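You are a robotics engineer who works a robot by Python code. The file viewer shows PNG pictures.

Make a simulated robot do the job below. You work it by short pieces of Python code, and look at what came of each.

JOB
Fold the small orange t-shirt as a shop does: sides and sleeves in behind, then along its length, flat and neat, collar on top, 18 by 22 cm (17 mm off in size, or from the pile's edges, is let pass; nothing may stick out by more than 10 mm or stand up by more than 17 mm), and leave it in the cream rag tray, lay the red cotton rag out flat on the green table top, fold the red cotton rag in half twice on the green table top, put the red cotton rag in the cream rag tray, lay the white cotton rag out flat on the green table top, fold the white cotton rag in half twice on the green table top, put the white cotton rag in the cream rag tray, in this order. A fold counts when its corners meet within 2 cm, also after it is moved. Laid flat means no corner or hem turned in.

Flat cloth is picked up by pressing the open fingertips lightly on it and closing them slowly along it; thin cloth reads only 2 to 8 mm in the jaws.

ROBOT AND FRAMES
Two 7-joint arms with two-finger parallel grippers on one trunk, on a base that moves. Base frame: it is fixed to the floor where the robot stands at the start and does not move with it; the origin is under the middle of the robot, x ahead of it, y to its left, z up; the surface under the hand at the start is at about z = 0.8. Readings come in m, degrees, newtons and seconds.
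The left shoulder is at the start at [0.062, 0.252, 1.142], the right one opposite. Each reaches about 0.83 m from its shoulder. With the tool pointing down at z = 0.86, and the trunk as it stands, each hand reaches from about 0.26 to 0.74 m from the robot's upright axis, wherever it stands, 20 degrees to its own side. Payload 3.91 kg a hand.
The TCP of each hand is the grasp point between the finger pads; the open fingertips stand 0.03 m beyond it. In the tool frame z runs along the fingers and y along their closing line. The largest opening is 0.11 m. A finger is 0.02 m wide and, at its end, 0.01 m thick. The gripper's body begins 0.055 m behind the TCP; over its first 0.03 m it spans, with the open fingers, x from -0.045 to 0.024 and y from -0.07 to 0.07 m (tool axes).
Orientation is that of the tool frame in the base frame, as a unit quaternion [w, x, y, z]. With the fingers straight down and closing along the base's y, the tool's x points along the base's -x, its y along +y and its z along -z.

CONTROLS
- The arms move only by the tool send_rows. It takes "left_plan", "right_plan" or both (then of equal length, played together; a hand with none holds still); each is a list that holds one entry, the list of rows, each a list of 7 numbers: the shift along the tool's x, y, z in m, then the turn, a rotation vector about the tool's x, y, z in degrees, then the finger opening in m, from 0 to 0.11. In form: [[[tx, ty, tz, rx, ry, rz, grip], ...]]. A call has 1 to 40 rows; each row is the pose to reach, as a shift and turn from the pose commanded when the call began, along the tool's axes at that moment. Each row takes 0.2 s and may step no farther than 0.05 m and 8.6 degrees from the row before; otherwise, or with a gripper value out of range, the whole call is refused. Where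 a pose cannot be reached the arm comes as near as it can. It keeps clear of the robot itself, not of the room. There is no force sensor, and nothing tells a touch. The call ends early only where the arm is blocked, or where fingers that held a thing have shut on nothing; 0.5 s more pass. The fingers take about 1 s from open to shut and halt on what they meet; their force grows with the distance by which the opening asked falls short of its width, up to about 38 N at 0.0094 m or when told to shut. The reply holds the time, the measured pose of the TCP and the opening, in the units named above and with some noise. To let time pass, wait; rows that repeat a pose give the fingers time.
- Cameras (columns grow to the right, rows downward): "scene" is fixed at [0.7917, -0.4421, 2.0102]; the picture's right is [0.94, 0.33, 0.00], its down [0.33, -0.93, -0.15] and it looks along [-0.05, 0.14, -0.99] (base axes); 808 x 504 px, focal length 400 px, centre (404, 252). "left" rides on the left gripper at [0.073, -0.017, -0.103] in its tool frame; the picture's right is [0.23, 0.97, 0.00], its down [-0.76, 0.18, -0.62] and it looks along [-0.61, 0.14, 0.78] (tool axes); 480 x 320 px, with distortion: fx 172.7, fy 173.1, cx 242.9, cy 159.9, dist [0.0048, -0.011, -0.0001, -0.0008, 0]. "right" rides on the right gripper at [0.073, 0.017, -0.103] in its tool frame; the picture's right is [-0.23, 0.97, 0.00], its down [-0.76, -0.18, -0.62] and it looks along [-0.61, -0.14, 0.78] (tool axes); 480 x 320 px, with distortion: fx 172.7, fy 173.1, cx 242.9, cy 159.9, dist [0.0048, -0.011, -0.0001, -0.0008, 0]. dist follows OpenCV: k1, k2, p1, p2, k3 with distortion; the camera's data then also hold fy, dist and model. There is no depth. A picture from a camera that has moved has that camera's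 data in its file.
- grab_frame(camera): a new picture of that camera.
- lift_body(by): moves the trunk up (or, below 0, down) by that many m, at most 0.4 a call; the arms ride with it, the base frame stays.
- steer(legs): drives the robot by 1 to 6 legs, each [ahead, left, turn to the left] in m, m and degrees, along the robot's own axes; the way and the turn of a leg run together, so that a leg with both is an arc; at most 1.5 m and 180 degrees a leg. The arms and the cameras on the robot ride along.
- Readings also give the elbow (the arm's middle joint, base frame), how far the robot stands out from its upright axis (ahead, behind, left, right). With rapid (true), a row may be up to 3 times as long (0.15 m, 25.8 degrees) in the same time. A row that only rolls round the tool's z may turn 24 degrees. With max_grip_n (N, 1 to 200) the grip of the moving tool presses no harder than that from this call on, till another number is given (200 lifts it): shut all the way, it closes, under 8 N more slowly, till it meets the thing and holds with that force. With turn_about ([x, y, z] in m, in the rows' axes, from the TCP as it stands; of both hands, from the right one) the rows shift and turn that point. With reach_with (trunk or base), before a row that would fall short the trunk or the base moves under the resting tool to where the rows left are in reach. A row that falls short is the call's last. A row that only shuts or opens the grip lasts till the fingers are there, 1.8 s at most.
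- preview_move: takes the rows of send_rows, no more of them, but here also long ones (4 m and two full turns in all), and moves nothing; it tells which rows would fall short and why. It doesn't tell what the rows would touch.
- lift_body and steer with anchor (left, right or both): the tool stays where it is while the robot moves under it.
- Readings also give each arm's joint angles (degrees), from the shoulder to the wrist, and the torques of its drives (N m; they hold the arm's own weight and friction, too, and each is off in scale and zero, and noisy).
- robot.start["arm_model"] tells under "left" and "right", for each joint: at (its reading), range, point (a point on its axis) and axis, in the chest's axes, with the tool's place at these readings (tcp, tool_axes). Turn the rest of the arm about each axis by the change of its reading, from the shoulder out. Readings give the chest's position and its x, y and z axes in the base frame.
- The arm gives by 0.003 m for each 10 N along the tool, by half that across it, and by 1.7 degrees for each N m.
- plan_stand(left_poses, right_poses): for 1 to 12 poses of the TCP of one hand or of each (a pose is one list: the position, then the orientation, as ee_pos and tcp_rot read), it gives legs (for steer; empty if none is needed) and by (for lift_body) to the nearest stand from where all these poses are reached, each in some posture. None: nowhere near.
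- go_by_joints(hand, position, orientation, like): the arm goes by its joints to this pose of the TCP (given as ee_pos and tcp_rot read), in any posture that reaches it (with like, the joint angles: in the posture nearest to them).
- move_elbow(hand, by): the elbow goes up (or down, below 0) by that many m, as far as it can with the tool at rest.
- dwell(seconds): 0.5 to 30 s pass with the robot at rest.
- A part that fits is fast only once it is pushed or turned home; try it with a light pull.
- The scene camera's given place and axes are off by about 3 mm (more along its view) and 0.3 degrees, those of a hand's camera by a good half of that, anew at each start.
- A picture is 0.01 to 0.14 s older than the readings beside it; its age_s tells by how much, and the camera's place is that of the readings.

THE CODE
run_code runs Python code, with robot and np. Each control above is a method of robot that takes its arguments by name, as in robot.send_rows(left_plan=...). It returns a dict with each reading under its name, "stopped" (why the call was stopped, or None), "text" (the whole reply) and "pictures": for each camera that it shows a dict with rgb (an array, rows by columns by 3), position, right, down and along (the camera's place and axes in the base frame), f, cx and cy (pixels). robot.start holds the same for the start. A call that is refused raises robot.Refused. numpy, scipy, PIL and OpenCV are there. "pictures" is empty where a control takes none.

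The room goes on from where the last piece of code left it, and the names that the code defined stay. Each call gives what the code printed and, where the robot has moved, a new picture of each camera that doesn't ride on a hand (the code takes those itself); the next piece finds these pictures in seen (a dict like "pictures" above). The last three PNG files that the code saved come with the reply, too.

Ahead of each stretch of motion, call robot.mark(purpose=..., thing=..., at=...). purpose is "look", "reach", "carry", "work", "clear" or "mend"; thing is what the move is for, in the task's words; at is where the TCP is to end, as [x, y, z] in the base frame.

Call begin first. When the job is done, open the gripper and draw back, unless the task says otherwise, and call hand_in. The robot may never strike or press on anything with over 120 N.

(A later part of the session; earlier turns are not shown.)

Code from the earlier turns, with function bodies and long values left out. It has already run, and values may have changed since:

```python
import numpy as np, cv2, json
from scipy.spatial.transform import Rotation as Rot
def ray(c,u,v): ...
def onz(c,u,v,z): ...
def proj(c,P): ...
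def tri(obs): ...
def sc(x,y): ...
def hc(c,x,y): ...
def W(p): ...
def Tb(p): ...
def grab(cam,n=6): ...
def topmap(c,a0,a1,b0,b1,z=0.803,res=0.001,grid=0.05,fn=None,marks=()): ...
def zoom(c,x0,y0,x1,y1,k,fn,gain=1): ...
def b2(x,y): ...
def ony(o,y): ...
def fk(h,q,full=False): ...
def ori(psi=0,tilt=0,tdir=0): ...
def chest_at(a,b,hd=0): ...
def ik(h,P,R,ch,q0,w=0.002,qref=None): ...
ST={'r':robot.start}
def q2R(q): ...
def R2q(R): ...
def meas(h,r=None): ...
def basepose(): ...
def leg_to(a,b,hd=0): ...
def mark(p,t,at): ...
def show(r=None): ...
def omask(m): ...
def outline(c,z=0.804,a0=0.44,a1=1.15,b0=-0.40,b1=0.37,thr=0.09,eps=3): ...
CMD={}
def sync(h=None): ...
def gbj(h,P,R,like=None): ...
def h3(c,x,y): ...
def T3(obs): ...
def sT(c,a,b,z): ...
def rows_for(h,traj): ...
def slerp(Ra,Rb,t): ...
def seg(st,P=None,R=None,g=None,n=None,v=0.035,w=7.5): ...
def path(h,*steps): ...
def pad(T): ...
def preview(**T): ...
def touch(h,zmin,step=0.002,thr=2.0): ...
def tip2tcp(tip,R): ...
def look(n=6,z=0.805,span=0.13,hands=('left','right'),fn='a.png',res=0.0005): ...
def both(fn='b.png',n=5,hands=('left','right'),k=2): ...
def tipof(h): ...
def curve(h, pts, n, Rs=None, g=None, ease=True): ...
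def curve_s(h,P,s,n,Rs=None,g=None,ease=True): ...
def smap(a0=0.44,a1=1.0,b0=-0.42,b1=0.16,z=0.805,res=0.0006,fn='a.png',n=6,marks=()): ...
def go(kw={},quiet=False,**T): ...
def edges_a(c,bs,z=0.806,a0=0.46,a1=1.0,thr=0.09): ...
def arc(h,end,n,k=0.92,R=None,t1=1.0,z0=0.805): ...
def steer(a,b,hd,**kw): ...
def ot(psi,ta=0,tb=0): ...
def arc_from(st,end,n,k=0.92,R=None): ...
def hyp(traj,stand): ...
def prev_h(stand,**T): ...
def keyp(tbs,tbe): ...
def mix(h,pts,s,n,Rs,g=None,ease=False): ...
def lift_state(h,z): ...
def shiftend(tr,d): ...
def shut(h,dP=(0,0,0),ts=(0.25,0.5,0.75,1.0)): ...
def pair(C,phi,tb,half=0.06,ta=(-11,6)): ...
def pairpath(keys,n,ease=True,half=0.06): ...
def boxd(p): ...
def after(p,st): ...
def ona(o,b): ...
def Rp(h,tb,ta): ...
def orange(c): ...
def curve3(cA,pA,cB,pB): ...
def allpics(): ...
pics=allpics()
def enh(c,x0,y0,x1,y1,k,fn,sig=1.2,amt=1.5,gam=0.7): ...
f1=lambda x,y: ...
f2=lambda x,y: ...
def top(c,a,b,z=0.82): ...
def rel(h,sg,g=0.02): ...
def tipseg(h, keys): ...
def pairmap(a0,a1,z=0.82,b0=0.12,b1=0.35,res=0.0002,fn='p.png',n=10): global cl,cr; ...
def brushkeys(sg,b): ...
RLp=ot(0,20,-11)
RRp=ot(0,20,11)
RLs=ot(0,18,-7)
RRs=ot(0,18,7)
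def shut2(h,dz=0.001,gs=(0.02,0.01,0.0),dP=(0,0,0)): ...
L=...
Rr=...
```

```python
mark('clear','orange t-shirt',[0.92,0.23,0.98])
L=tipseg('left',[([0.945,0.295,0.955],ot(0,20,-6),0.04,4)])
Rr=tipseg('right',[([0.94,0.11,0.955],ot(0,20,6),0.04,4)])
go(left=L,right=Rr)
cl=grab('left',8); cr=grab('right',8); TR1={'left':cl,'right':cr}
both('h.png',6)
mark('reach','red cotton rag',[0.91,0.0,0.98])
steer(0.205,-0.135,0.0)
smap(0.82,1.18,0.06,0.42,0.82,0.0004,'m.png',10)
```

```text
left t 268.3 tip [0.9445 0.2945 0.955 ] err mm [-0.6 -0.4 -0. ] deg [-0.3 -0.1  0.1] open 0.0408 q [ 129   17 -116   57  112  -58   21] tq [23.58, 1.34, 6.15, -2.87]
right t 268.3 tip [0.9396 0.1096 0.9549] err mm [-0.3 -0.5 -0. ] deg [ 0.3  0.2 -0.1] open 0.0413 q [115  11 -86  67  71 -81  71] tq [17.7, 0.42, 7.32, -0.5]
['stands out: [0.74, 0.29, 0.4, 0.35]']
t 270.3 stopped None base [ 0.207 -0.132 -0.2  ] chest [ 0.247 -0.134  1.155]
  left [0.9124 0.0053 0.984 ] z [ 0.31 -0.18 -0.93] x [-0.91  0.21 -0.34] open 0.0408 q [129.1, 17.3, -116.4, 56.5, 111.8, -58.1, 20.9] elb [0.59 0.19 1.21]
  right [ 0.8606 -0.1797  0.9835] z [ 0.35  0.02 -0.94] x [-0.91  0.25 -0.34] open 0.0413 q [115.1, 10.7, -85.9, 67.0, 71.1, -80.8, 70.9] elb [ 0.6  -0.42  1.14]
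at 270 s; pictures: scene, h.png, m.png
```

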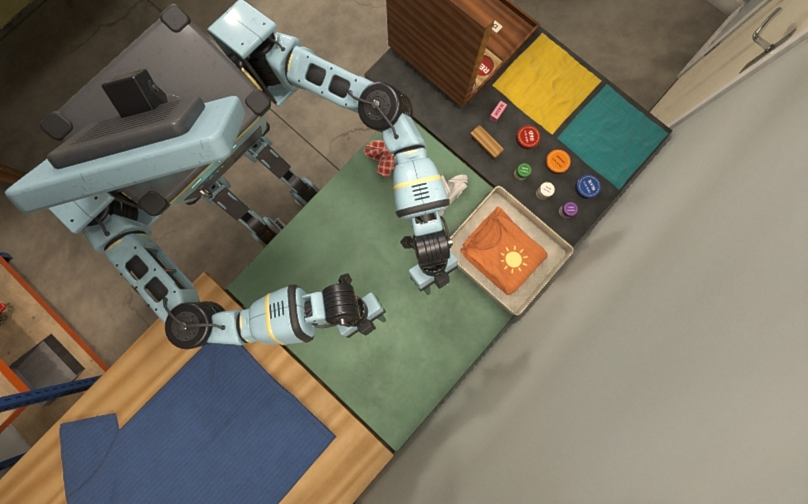

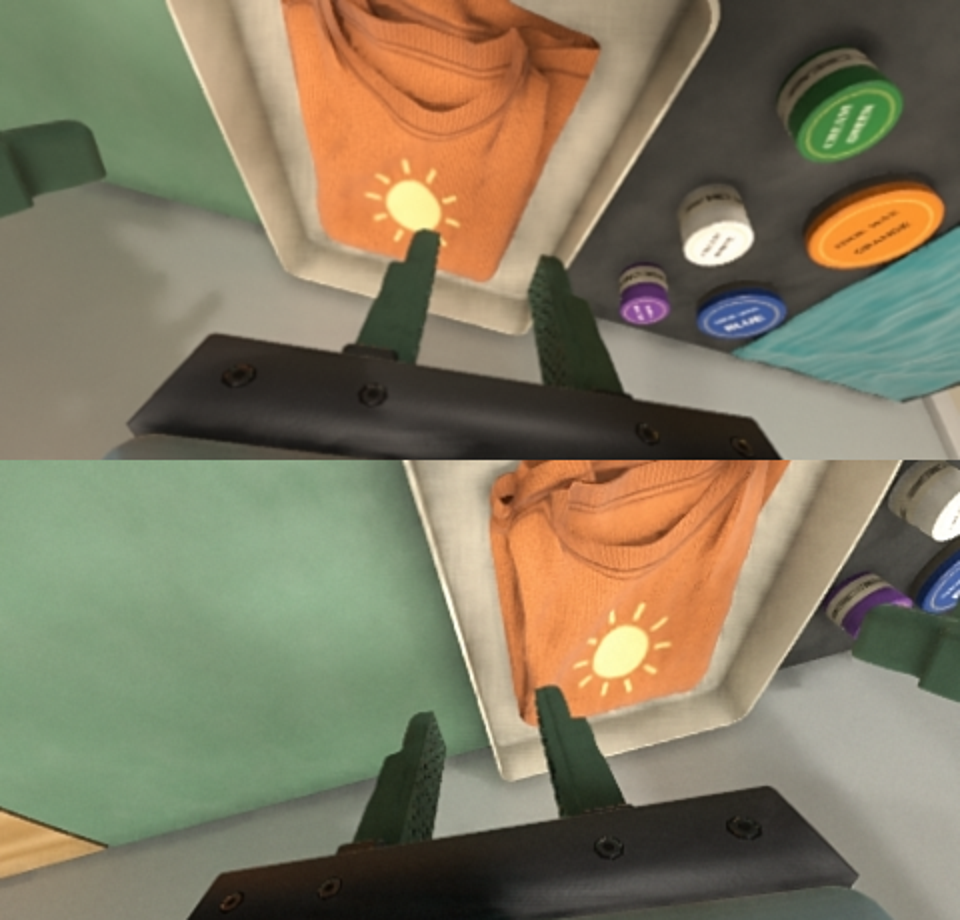

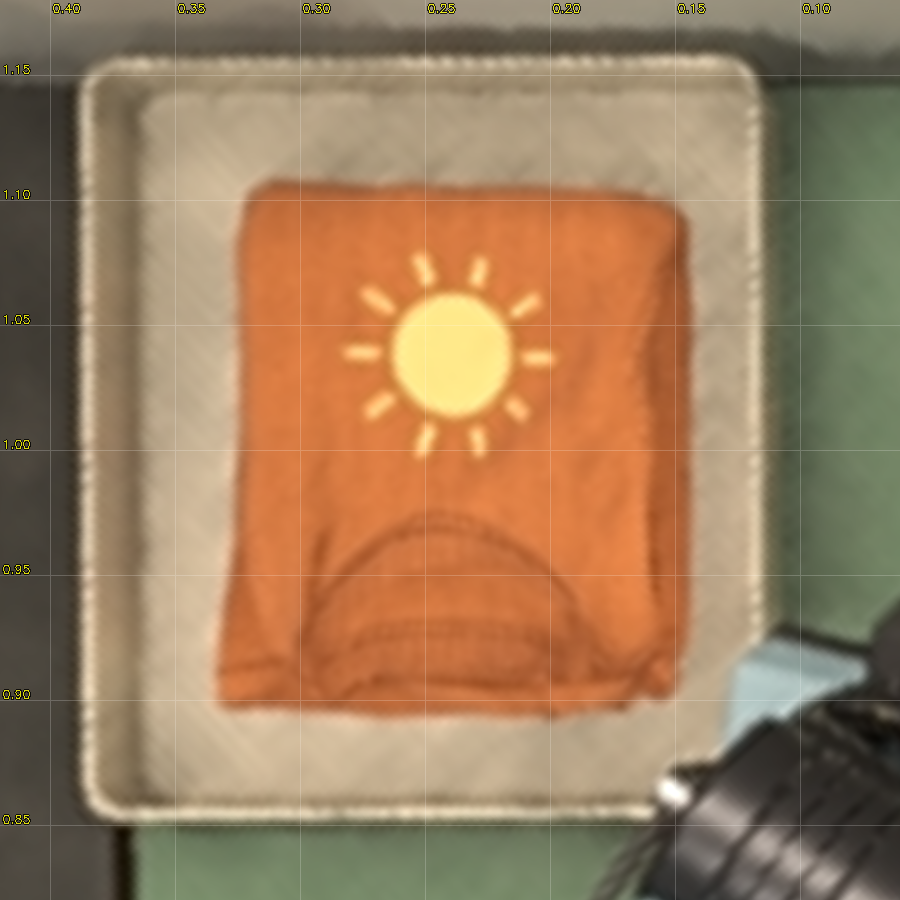

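```python
def elbows(h,tr,stand=None,step=1):
    q=np.array(ST['r'][h+'_joint angles']); st=stand or tuple(basepose())
    ch=chest_at(*st); out=[]
    for p,R,g in tr[::step]+[tr[-1]]:
        q,err,deg,pts=ik(h,p,R,ch,q)
        out.append((np.round(pts[3],2).tolist(),round(err*1000),np.round(q).astype(int).tolist()))
    return out
print(basepose())
L=curve('left',[[0.76,0.12,0.975],[0.60,0.235,0.955]],14,Rs=[ot(0,8,0),ot(0,0,0)],g=0.04) if False else tipseg('left',[([0.585,0.245,0.945],ot(0,0,0),0.04,14)])
Rr=tipseg('right',[([0.68,-0.14,0.955],ori(60,0,0),0.04,14)])
for e in elbows('left',L,step=2): print(e)
print()
for e in elbows('right',Rr,step=4): print(e)
preview(left=L,right=Rr)
print(ori(60,0,0).round(2))
```

```text
(np.float64(0.20681651403845894), np.float64(-0.13237155858030802), np.float64(-0.1999999999999993))
([0.58, 0.22, 1.22], 0, [133, 22, -118, 67, 110, -58, 26])
([0.56, 0.26, 1.24], 0, [138, 30, -121, 81, 108, -58, 33])
([0.53, 0.3, 1.25], 0, [142, 38, -125, 92, 106, -60, 38])
([0.5, 0.34, 1.25], 0, [147, 45, -128, 102, 104, -62, 42])
([0.46, 0.37, 1.25], 0, [151, 53, -131, 111, 102, -66, 44])
([0.42, 0.4, 1.24], 0, [156, 62, -134, 118, 100, -71, 45])
([0.37, 0.43, 1.21], 0, [160, 72, -136, 124, 98, -79, 46])
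([0.35, 0.44, 1.19], 0, [163, 78, -136, 127, 96, -84, 45])

([0.6, -0.43, 1.14], 0, [116, 13, -86, 71, 73, -82, 68])
([0.6, -0.44, 1.14], 0, [116, 15, -85, 81, 79, -86, 53])
([0.6, -0.45, 1.15], 0, [116, 16, -85, 87, 84, -90, 38])
([0.6, -0.44, 1.15], 0, [117, 14, -85, 93, 89, -94, 24])
([0.6, -0.44, 1.15], 0, [117, 14, -85, 94, 91, -95, 20])
every row is in reach
[[-0.5  -0.87  0.  ]
 [-0.87  0.5   0.  ]
 [ 0.    0.   -1.  ]]
at 270 s; pictures: scene
```

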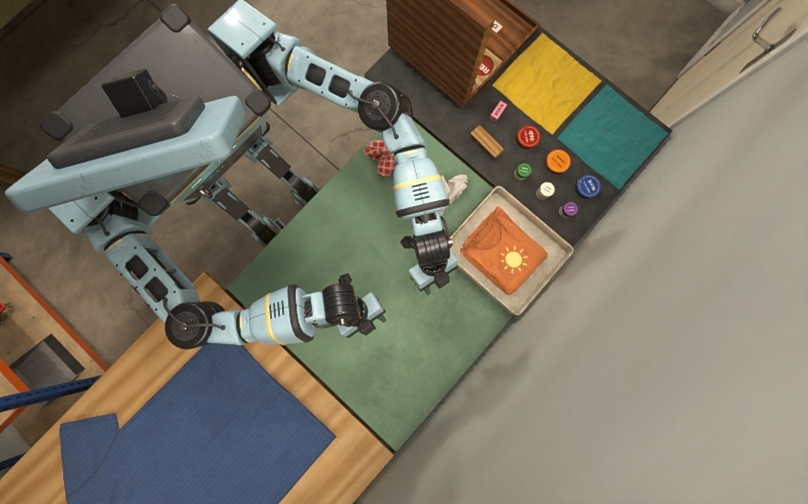

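```python
def sim_stand(h,stand,keys,q=None,P0=None):
    # keys: (tip,R,n) ; start from present tool pose carried to the new stand
    q=np.array(ST['r'][h+'_joint angles']) if q is None else q
    ch=chest_at(*stand); a0,b0,h0=basepose()
    Rz=Rot.from_euler('z',stand[2]-h0,degrees=True).as_matrix()
    p,R,g=CMD[h]; p=Rz@(p-[a0,b0,0])+[stand[0],stand[1],0]; R=Rz@R
    st=[p,R,g]; out=[]
    for tip,R2,n in keys:
        tr=seg(st,P=tip2tcp(np.array(tip,float),R2),R=R2,n=n); st=tr[-1]; mx=None
        for pp,RR,gg in tr:
            q,err,deg,pts=ik(h,pp,RR,ch,q)
            if mx is None or abs(pts[3][1]-stand[1])>abs(mx[1]-stand[1]): mx=pts[3]
        out.append((np.round(pts[3],2).tolist(),'max',np.round(mx,2).tolist(),round(err*1000),np.round(q).astype(int).tolist()))
    return out
for stand in [(0.10,-0.135,0),(0.10,-0.17,0),(0.13,-0.17,0),(0.06,-0.15,0)]:
    print(stand)
    for e in sim_stand('left',stand,[([0.585,0.245,0.945],ot(0,0,0),8),([0.59,0.26,0.83],ot(0,0,0),3),([0.6,0.2,1.2],ot(0,40,0),6)]): print('  ',e)
```

```text
(0.1, -0.135, 0)
   ([0.32, 0.39, 1.23], 'max', [0.32, 0.39, 1.23], 0, [152, 60, -133, 104, 104, -76, 35])
   ([0.35, 0.39, 1.19], 'max', [0.33, 0.39, 1.22], 0, [138, 58, -137, 99, 98, -61, 34])
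   ([0.26, 0.41, 1.26], 'max', [0.26, 0.42, 1.24], 0, [169, 67, -108, 118, 91, -82, 50])
(0.1, -0.17, 0)
   ([0.31, 0.37, 1.22], 'max', [0.31, 0.37, 1.22], 0, [152, 64, -133, 101, 103, -78, 30])
   ([0.33, 0.36, 1.19], 'max', [0.32, 0.37, 1.21], 0, [138, 61, -137, 96, 98, -62, 28])
   ([0.25, 0.39, 1.24], 'max', [0.25, 0.39, 1.22], 0, [169, 72, -108, 116, 91, -83, 44])
(0.13, -0.17, 0)
   ([0.31, 0.38, 1.22], 'max', [0.31, 0.38, 1.22], 0, [156, 69, -135, 108, 101, -79, 33])
   ([0.34, 0.38, 1.19], 'max', [0.32, 0.38, 1.21], 0, [141, 66, -139, 103, 95, -63, 32])
   ([0.27, 0.4, 1.23], 'max', [0.26, 0.4, 1.2], 0, [169, 75, -104, 121, 92, -87, 45])
(0.06, -0.15, 0)
   ([0.31, 0.36, 1.23], 'max', [0.31, 0.36, 1.23], 0, [148, 56, -131, 93, 107, -76, 29])
   ([0.33, 0.36, 1.19], 'max', [0.32, 0.36, 1.22], 0, [134, 54, -134, 88, 103, -62, 27])
   ([0.23, 0.39, 1.27], 'max', [0.24, 0.39, 1.25], 0, [169, 64, -113, 110, 91, -77, 45])
at 270 s; pictures: none, as the robot has not moved
```

```python
mark('reach','red cotton rag',[0.585,0.245,0.975])
steer(0.125,-0.17,0.0)
L=tipseg('left',[([0.575,0.24,0.95],ot(0,0,0),0.04,10)])
Rr=tipseg('right',[([0.66,-0.16,0.955],ori(55,0,0),0.04,10)])
for e in elbows('left',L,step=5): print(e)
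preview(left=L,right=Rr)
go(left=L,right=Rr); show()
cl=grab('left',12); cr=grab('right',12); V1={'left':cl,'right':cr}
zoom(cl,80,0,400,215,3.5 if False else 3,'l.png',1.3)
topmap(cl,0.44,0.64,0.13,0.35,0.83,0.0002,0.01,'t.png')
```

```text
['stands out: [0.73, 0.29, 0.4, 0.35]']
t 271.8 stopped None base [ 0.123 -0.169 -0.1  ] chest [ 0.167 -0.171  1.155]
  left [ 0.8316 -0.0291  0.9841] z [ 0.31 -0.18 -0.93] x [-0.92  0.21 -0.34] open 0.0408 q [129.1, 17.3, -116.4, 56.5, 111.8, -58.1, 20.9] elb [0.51 0.15 1.21]
  right [ 0.7804 -0.2141  0.9839] z [ 0.35  0.02 -0.94] x [-0.91  0.25 -0.34] open 0.0413 q [115.1, 10.7, -85.8, 67.0, 71.1, -80.8, 70.9] elb [ 0.52 -0.46  1.14]
([0.49, 0.19, 1.22], 0, [133, 23, -118, 66, 111, -59, 25])
([0.41, 0.31, 1.24], 0, [145, 48, -127, 96, 106, -66, 35])
([0.31, 0.39, 1.21], 0, [155, 69, -132, 109, 100, -81, 34])
every row is in reach
left t 274.3 tip [0.5756 0.2402 0.9495] err mm [ 0.7  0.1 -0.5] deg [ 0.1  0.  -0.1] open 0.0408 q [ 144   72 -120  109   97  -85   34] tq [13.14, -4.76, 7.95, -0.65]
right t 274.3 tip [ 0.6608 -0.1597  0.9545] err mm [ 0.7  0.4 -0.5] deg [-0.2 -0.1  0.3] open 0.0413 q [116   7 -85  75  88 -95  13] tq [16.01, 0.33, 7.62, -0.59]
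t 274.3 stopped None base [ 0.123 -0.169 -0.1  ] chest [ 0.168 -0.171  1.155]
  left [0.5757 0.2401 0.9795] z [-0.  0. -1.] x [-1.  0.  0.] open 0.0408 q [144.1, 72.1, -119.7, 109.1, 97.0, -84.8, 34.5] elb [0.31 0.39 1.19]
  right [ 0.6607 -0.1596  0.9845] z [ 0. -0. -1.] x [-0.57 -0.82  0.  ] open 0.0413 q [115.7, 6.6, -84.8, 75.2, 88.3, -95.1, 13.1] elb [ 0.52 -0.43  1.15]
at 274 s; pictures: scene, l.png, t.png
```

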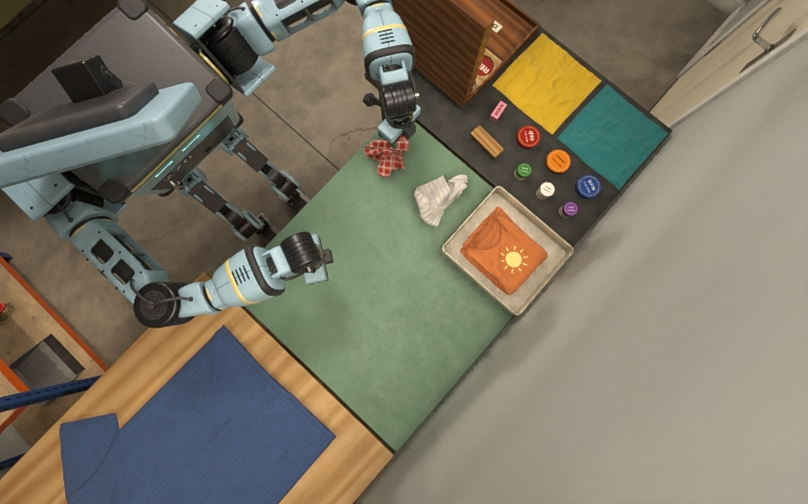

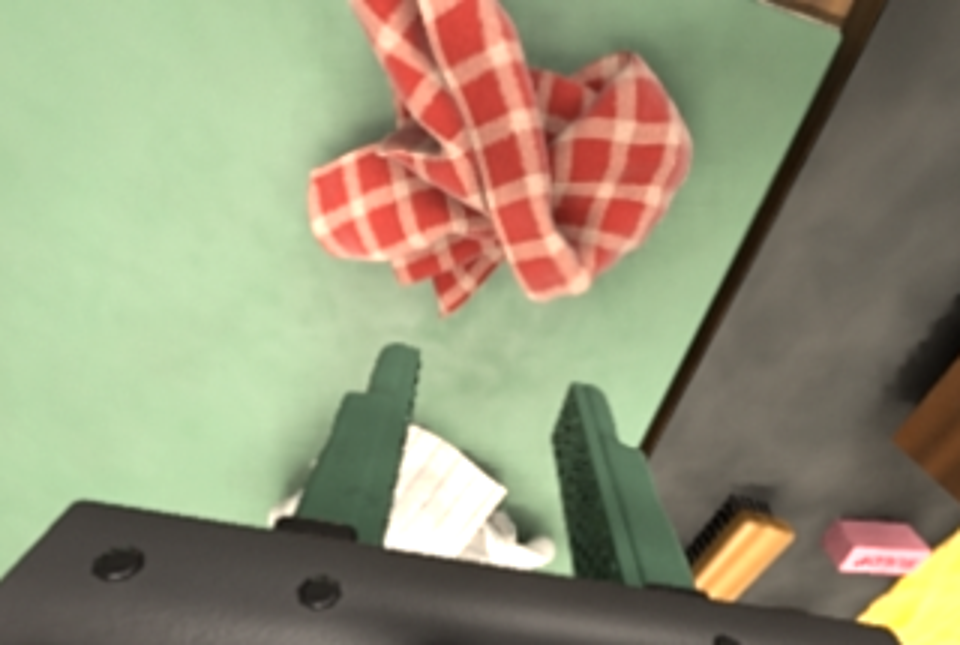

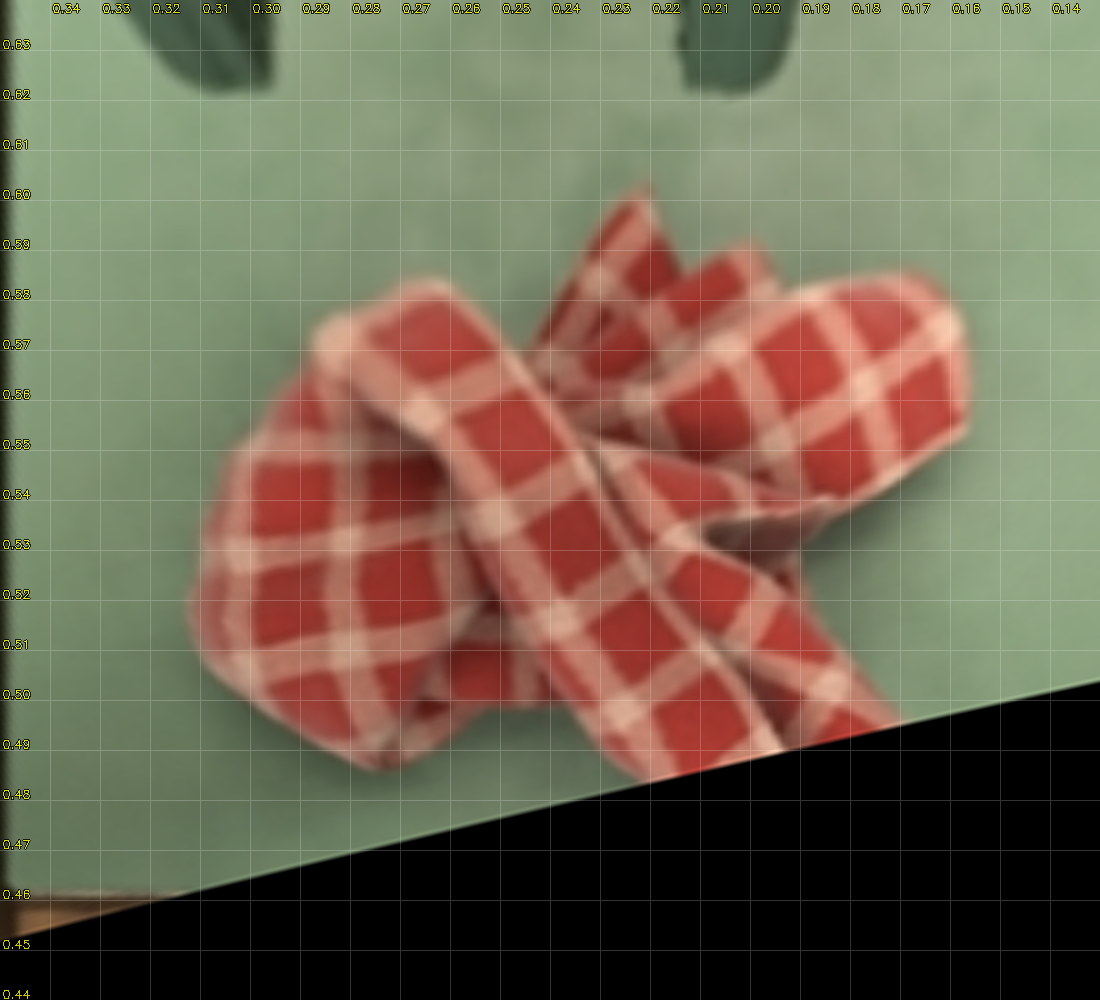

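```python
cl=grab('left',20); cr=grab('right',20)
p=np.ravel(proj(cr,W(np.array([0.54,0.24,0.82])))).astype(int); print(p, Tb(cr['position']))
enh(cr,max(p[0]-55,0),max(p[1]-40,0),p[0]+55,p[1]+40,10,'r.png',amt=0.8,gam=0.9)
enh(cl,170,0,320,115,8,'l.png',amt=0.8,gam=0.9)
```

```text
[420 175] [ 0.6057 -0.2091  1.0874]
at 274 s; pictures: r.png, l.png
```

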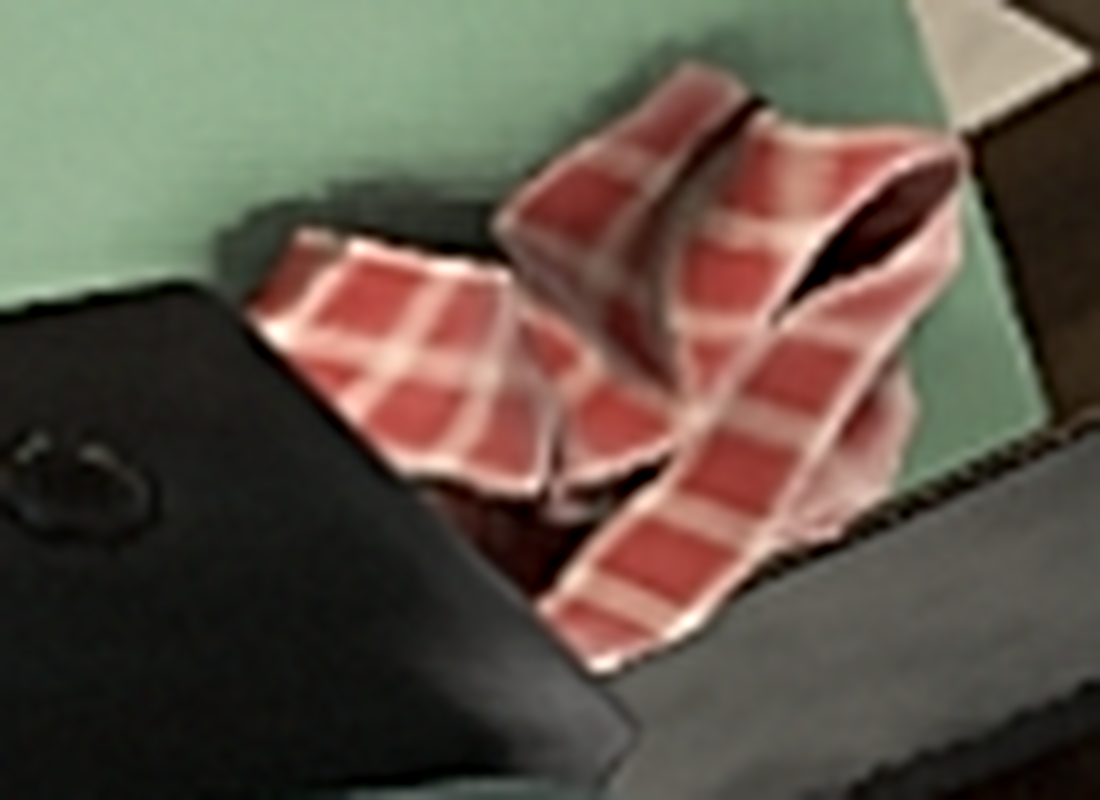

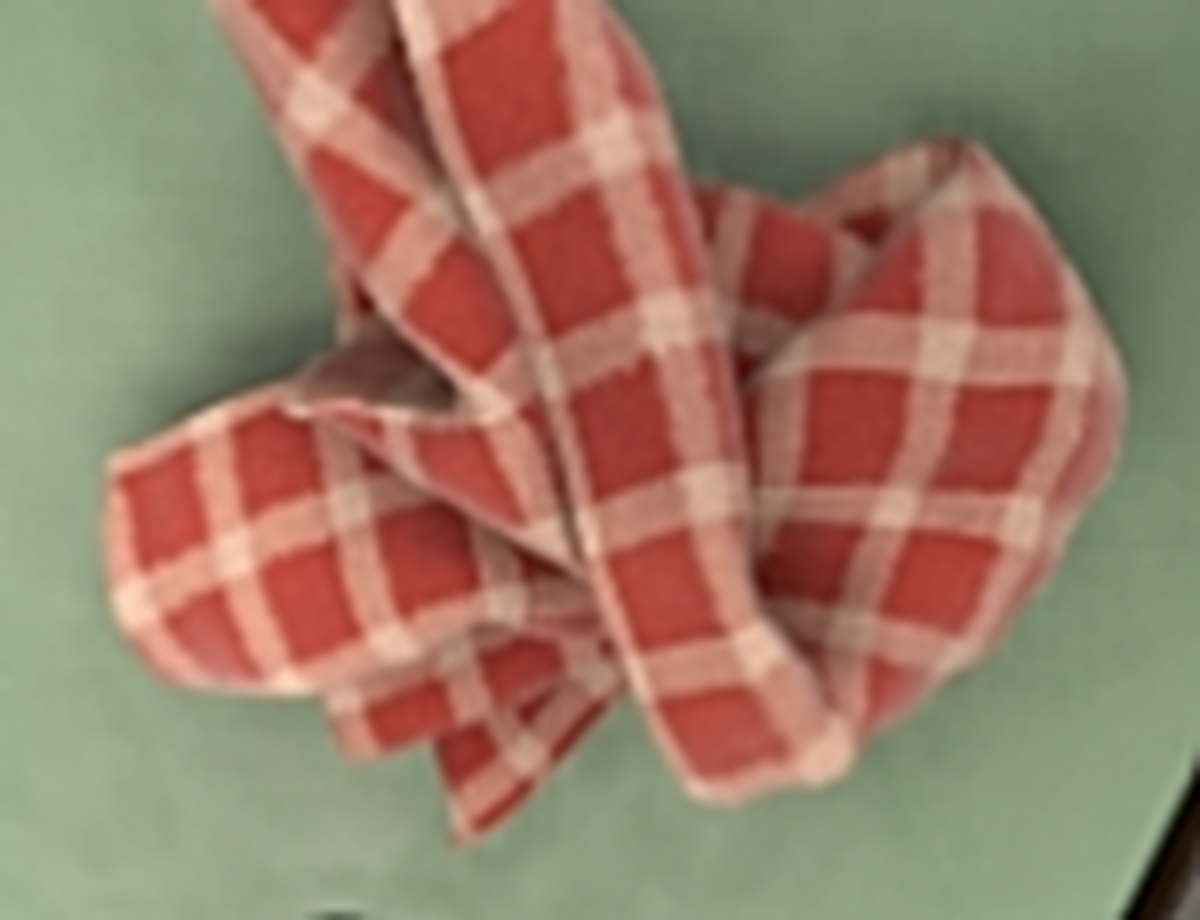

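```python
mark('reach','red cotton rag corner',[0.61,0.205,0.905])
L=tipseg('left',[([0.615,0.195,0.878],ori(20,0,0),0.04,5)])
go(left=L)
cl=grab('left',20); V1['left2']=cl
enh(cl,120,0,340,140,6,'l.png',amt=0.6,gam=0.9)
topmap(cl,0.52,0.64,0.13,0.28,0.815,0.00014,0.01,'t.png')
```

```text
left t 275.8 tip [0.6155 0.1955 0.878 ] err mm [0.5 0.4 0. ] deg [ 0.  -0.1 -0.1] open 0.0408 q [ 134   60 -122  103   95  -72   59] tq [14.97, -2.47, 7.9, -0.85]
at 276 s; pictures: scene, l.png, t.png
```

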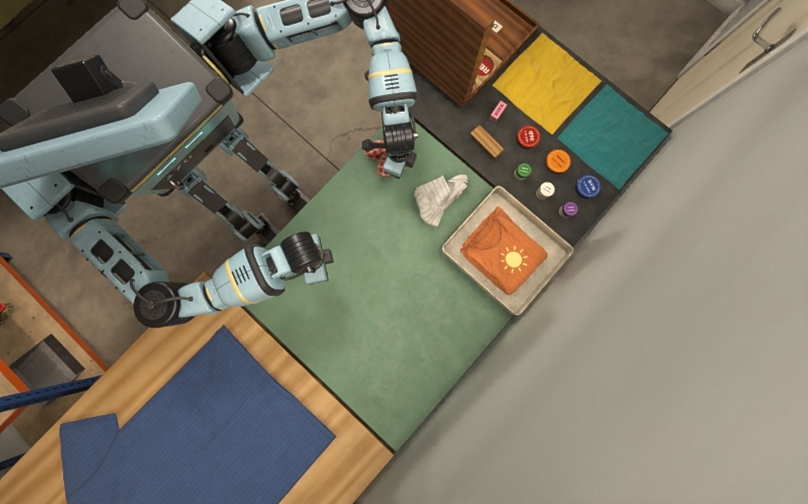

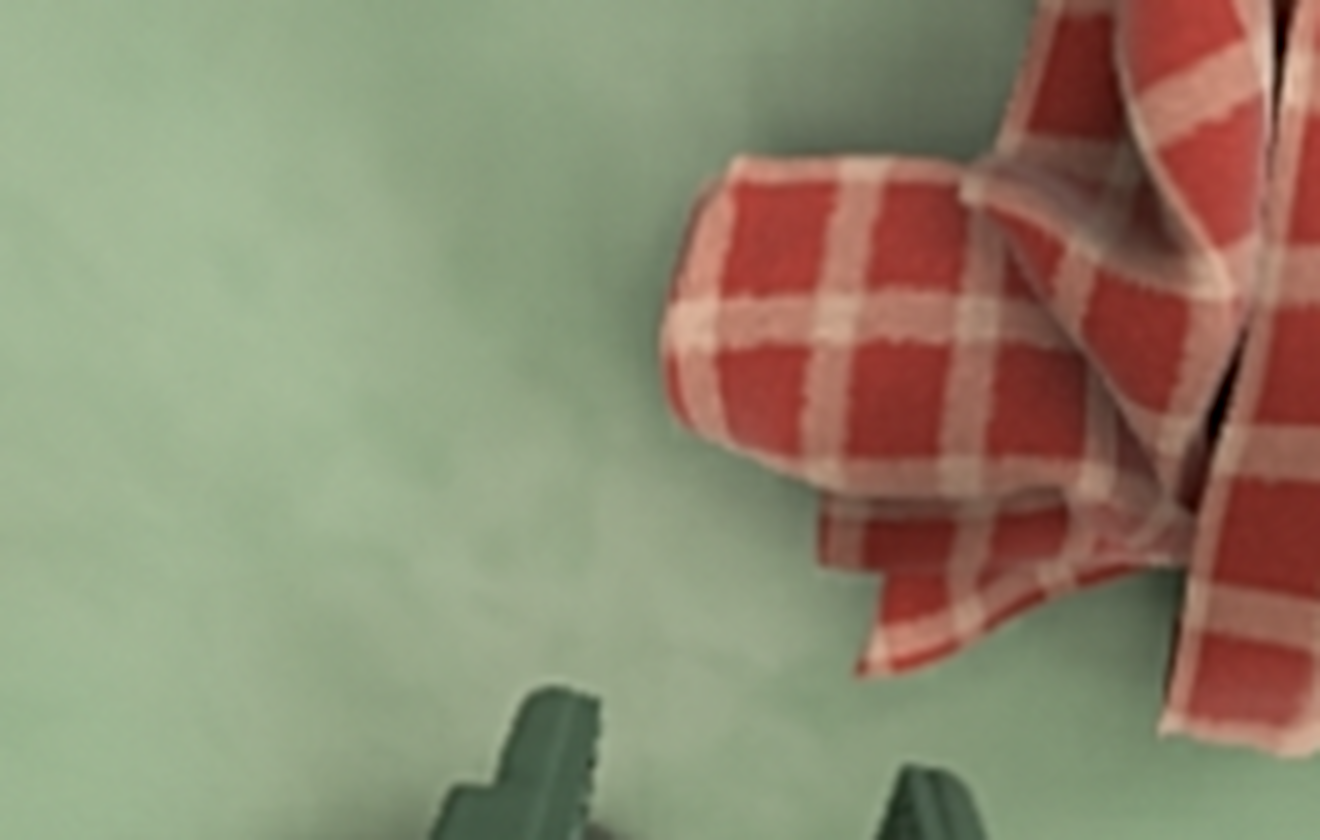

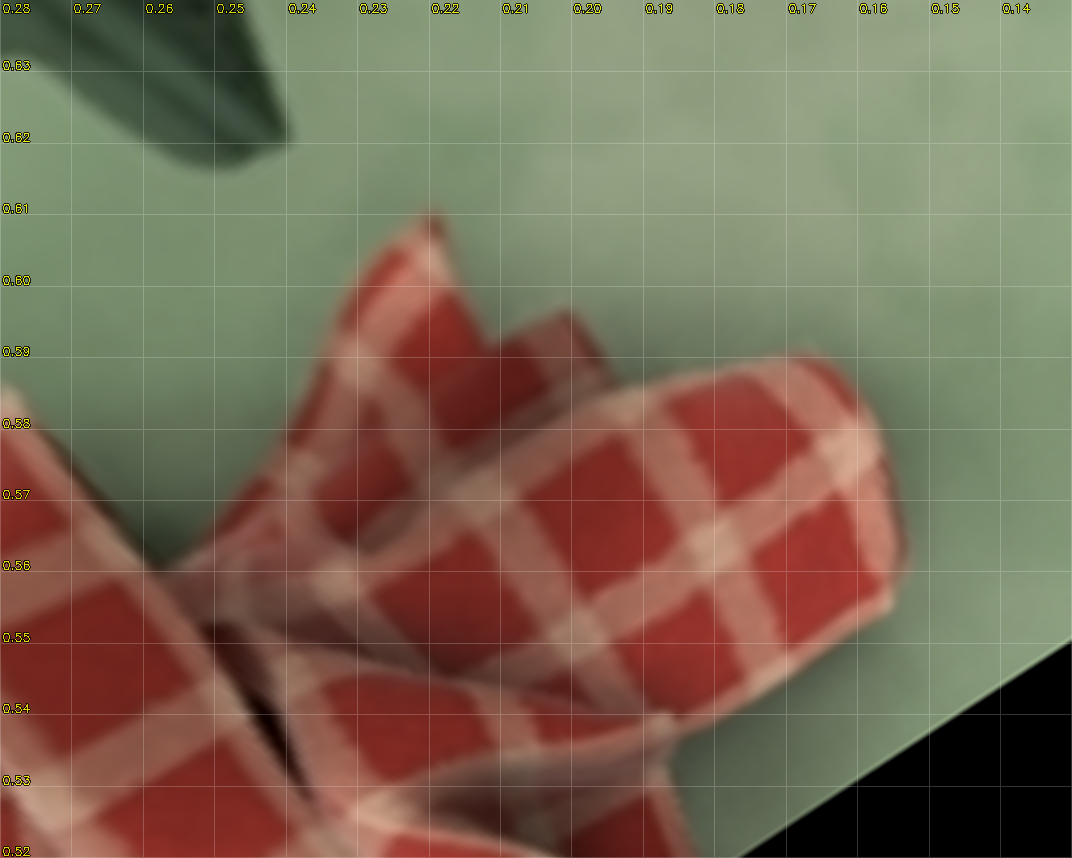

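```python
c1=V1['left']; c2=V1['left2']
e1=lambda x,y:(170+x/8-0.44,y/8-0.44); e2=lambda x,y:(120+x/6-0.42,y/6-0.42)
print(T3([(c1,*e1(697,790)),(c2,*e2(1168,722))]))
print(T3([(c1,*e1(645,680)),(c2,*e2(1185,600))]))
print(T3([(c1,*e1(590,535)),(c2,*e2(1225,445))]))
print(T3([(c1,*e1(295,403)),(c2,*e2(972,188))]))
print(T3([(c1,*e1(135,608)),(c2,*e2(688,322))]))
topmap(c2,0.52,0.62,0.21,0.32,0.852,0.00014,0.01,'t.png')
topmap(c1,0.52,0.62,0.21,0.32,0.852,0.00014,0.01,'t2.png')
```

```text
(array([0.5783, 0.2597, 0.8448]), [0.0002, 0.0002])
(array([0.5626, 0.2464, 0.8445]), [0.0003, 0.0003])
(array([0.5437, 0.2327, 0.8467]), [0.0003, 0.0003])
(array([0.5394, 0.1848, 0.8297]), [0.0001, 0.0001])
(array([0.5759, 0.1601, 0.8253]), [0.0003, 0.0003])
at 276 s; pictures: t.png, t2.png
```

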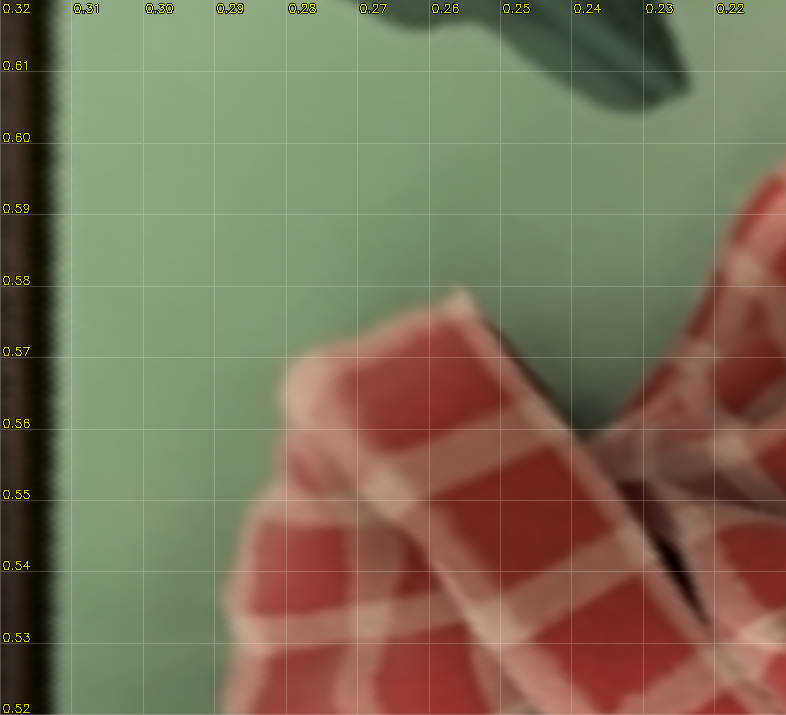

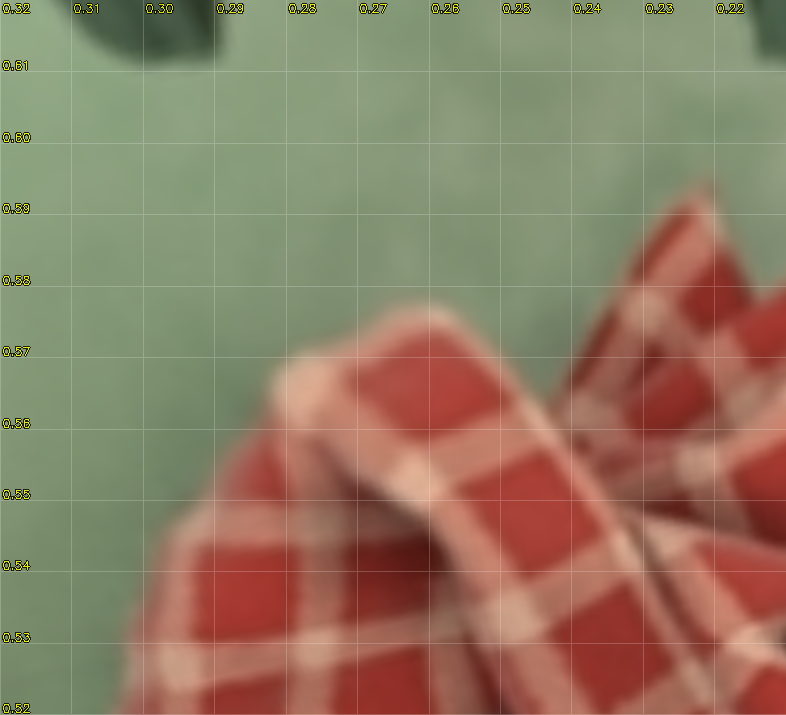

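```python
mark('reach','red cotton rag hem',[0.565,0.262,0.861])
Rg=ori(30,0,0)
L=tipseg('left',[([0.570,0.256,0.872],Rg,0.048,3),([0.566,0.262,0.831],Rg,0.048,3)])
go(left=L)
cl=grab('left',6); zoom(cl,120,0,380,200,4,'l.png',1.2)
go(left=shut2('left',0.001,(0.02,0.0,0.0)))
def rotv(ax,deg): 
    ax=np.array(ax,float); return Rot.from_rotvec(ax/np.linalg.norm(ax)*np.radians(deg)).as_matrix()
Rh=rotv([0,1,0],-32)@ori(15,0,0)
print(Rh.round(2))
L=tipseg('left',[([0.575,0.25,0.93],Rg,0.0,4),([0.62,0.17,1.09],rotv([0,1,0],-18)@ori(22,0,0),0.0,6),([0.68,0.02,1.17],Rh,0.0,6)])
for e in elbows('left',L,step=3): print(e)
preview(left=L)
```

```text
left t 277.5 tip [0.5671 0.2623 0.8308] err mm [ 1.1  0.3 -0.2] deg [ 0.   0.  -0.4] open 0.0475 q [ 128   73 -122  106   88  -70   62] tq [12.83, -0.94, 7.72, 0.45]
left t 281.2 tip [0.5662 0.2628 0.8317] err mm [ 0.2  0.8 -0.3] deg [-0.  -0.   0.1] open 0.0019 q [ 128   74 -121  106   88  -70   63] tq [12.24, -1.61, 7.51, 0.17]
[[-0.82 -0.22  0.53]
 [-0.26  0.97  0.  ]
 [-0.51 -0.14 -0.85]]
([0.3, 0.39, 1.16], 0, [132, 74, -120, 108, 89, -74, 63])
([0.3, 0.39, 1.18], 0, [139, 73, -115, 108, 95, -85, 63])
([0.31, 0.39, 1.2], 0, [146, 70, -110, 112, 96, -87, 67])
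([0.33, 0.37, 1.23], 0, [152, 65, -105, 112, 97, -88, 68])
([0.37, 0.33, 1.27], 0, [153, 53, -102, 110, 95, -85, 75])
([0.4, 0.28, 1.3], 0, [154, 41, -100, 105, 92, -83, 78])
([0.4, 0.28, 1.3], 0, [154, 41, -100, 105, 92, -83, 78])
every row is in reach
at 281 s; pictures: scene, l.png
```

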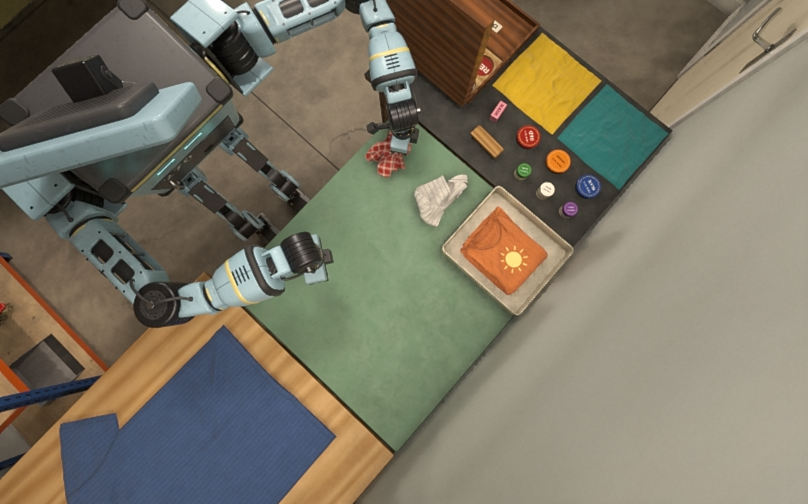

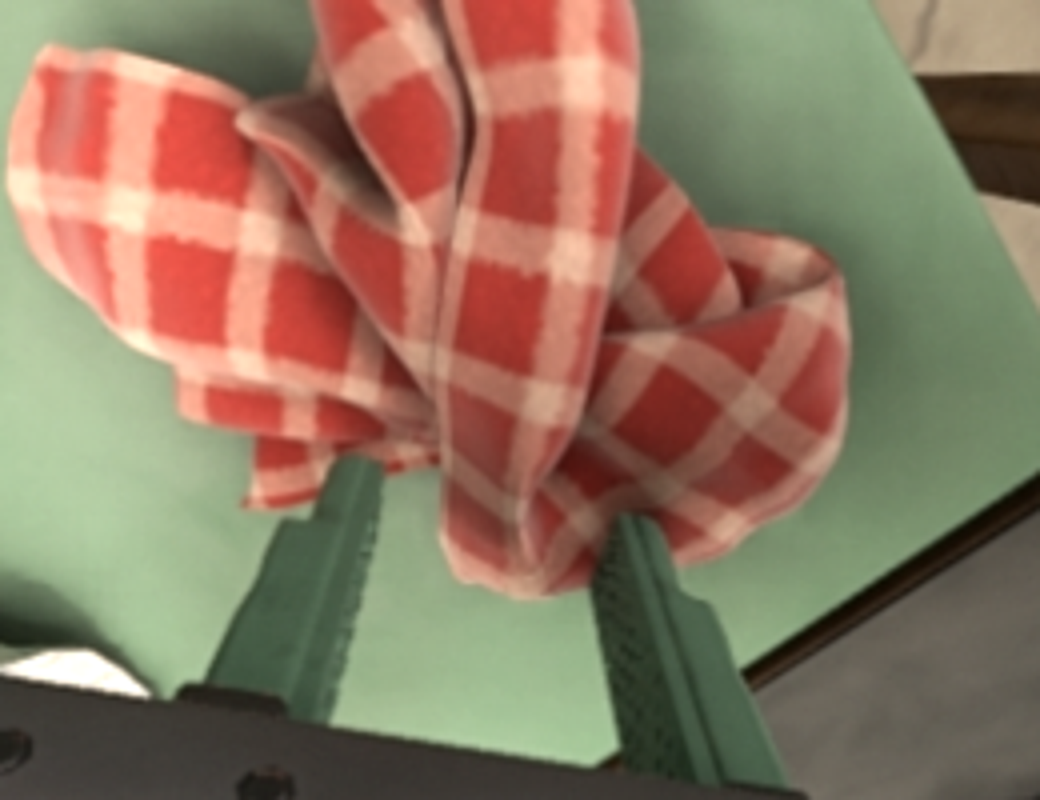

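```python
mark('work','red cotton rag',[0.66,-0.03,1.195])
L=tipseg('left',[([0.572,0.25,0.93],Rg,0.0,4),([0.585,0.19,1.09],rotv([0,1,0],-16)@ori(22,0,0),0.0,6),([0.62,0.07,1.16],rotv([0,1,0],-26)@ori(18,0,0),0.0,4),([0.68,-0.03,1.175],Rh,0.0,5)])
Rv=rotv([1,0,0],22)@ori(85,0,0)
print(Rv.round(2))
Rr=tipseg('right',[([0.67,-0.28,0.99],Rv,0.04,12)])
preview(left=L,right=Rr)
go(left=L,right=Rr); show()
both('h.png',6)
```

```text
[[-0.09 -1.    0.  ]
 [-0.92  0.08  0.37]
 [-0.37  0.03 -0.93]]
every row is in reach
left t 285.6 tip [ 0.6805 -0.0289  1.1741] err mm [ 0.6  1.  -0.8] deg [0.3 0.2 0.2] open 0.0019 q [149  34 -94 102  90 -86  83] tq [16.98, -0.13, 7.67, -2.83]
right t 285.6 tip [ 0.6702 -0.2797  0.9897] err mm [ 0.1  0.4 -0.2] deg [-0.2 -0.2 -0. ] open 0.0413 q [110  35 -73  91  97 -86 -29] tq [15.02, 0.73, 7.92, 0.27]
t 285.6 stopped None base [ 0.123 -0.169 -0.1  ] chest [ 0.167 -0.17   1.155]
  left [ 0.6647 -0.029   1.1996] z [ 0.53  0.01 -0.85] x [-0.82 -0.26 -0.51] open 0.0019 q [148.8, 34.1, -94.4, 102.2, 89.9, -86.5, 83.1] elb [0.43 0.24 1.3 ]
  right [ 0.6701 -0.2908  1.0176] z [ 0.    0.37 -0.93] x [-0.09 -0.93 -0.37] open 0.0413 q [109.6, 34.7, -72.7, 91.3, 97.1, -85.6, -29.0] elb [ 0.47 -0.59  1.12]
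at 286 s; pictures: scene, h.png
```

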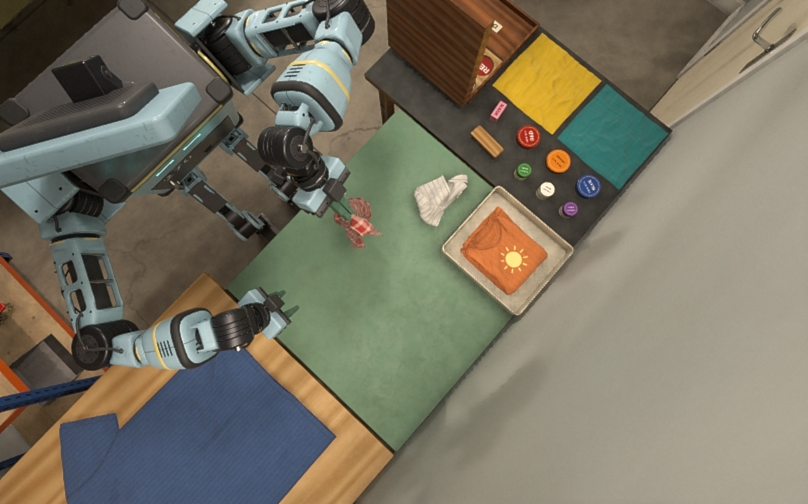

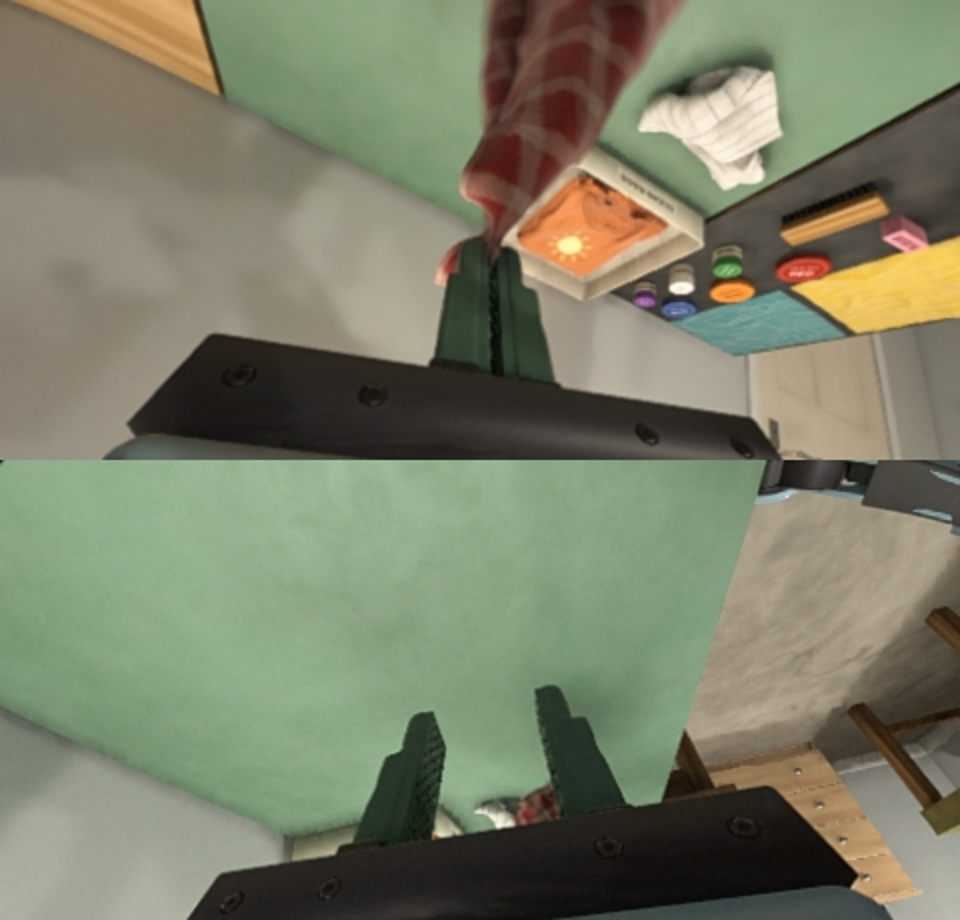

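```python
cr=grab('right',10); cl=grab('left',10); S=grab('scene',16)
enh(cr,220,145,310,195,10,'r.png',amt=0.6,gam=0.8)
enh(S,320,180,400,260,12,'s.png',amt=0.8,gam=0.8)
zoom(cl,190,0,370,150,5,'l.png',1.8)
o,d=ray(cr,274,163); o=Tb(o); d=Tb(d+W(o))-o
for b in (-0.06,-0.03,0.0,0.03): t=(b-o[1])/d[1]; print((o+t*d).round(3))
```

```text
[ 0.658 -0.06   0.911]
[ 0.659 -0.03   0.895]
[0.66  0.    0.879]
[0.661 0.03  0.864]
at 290 s; pictures: r.png, s.png, l.png
```

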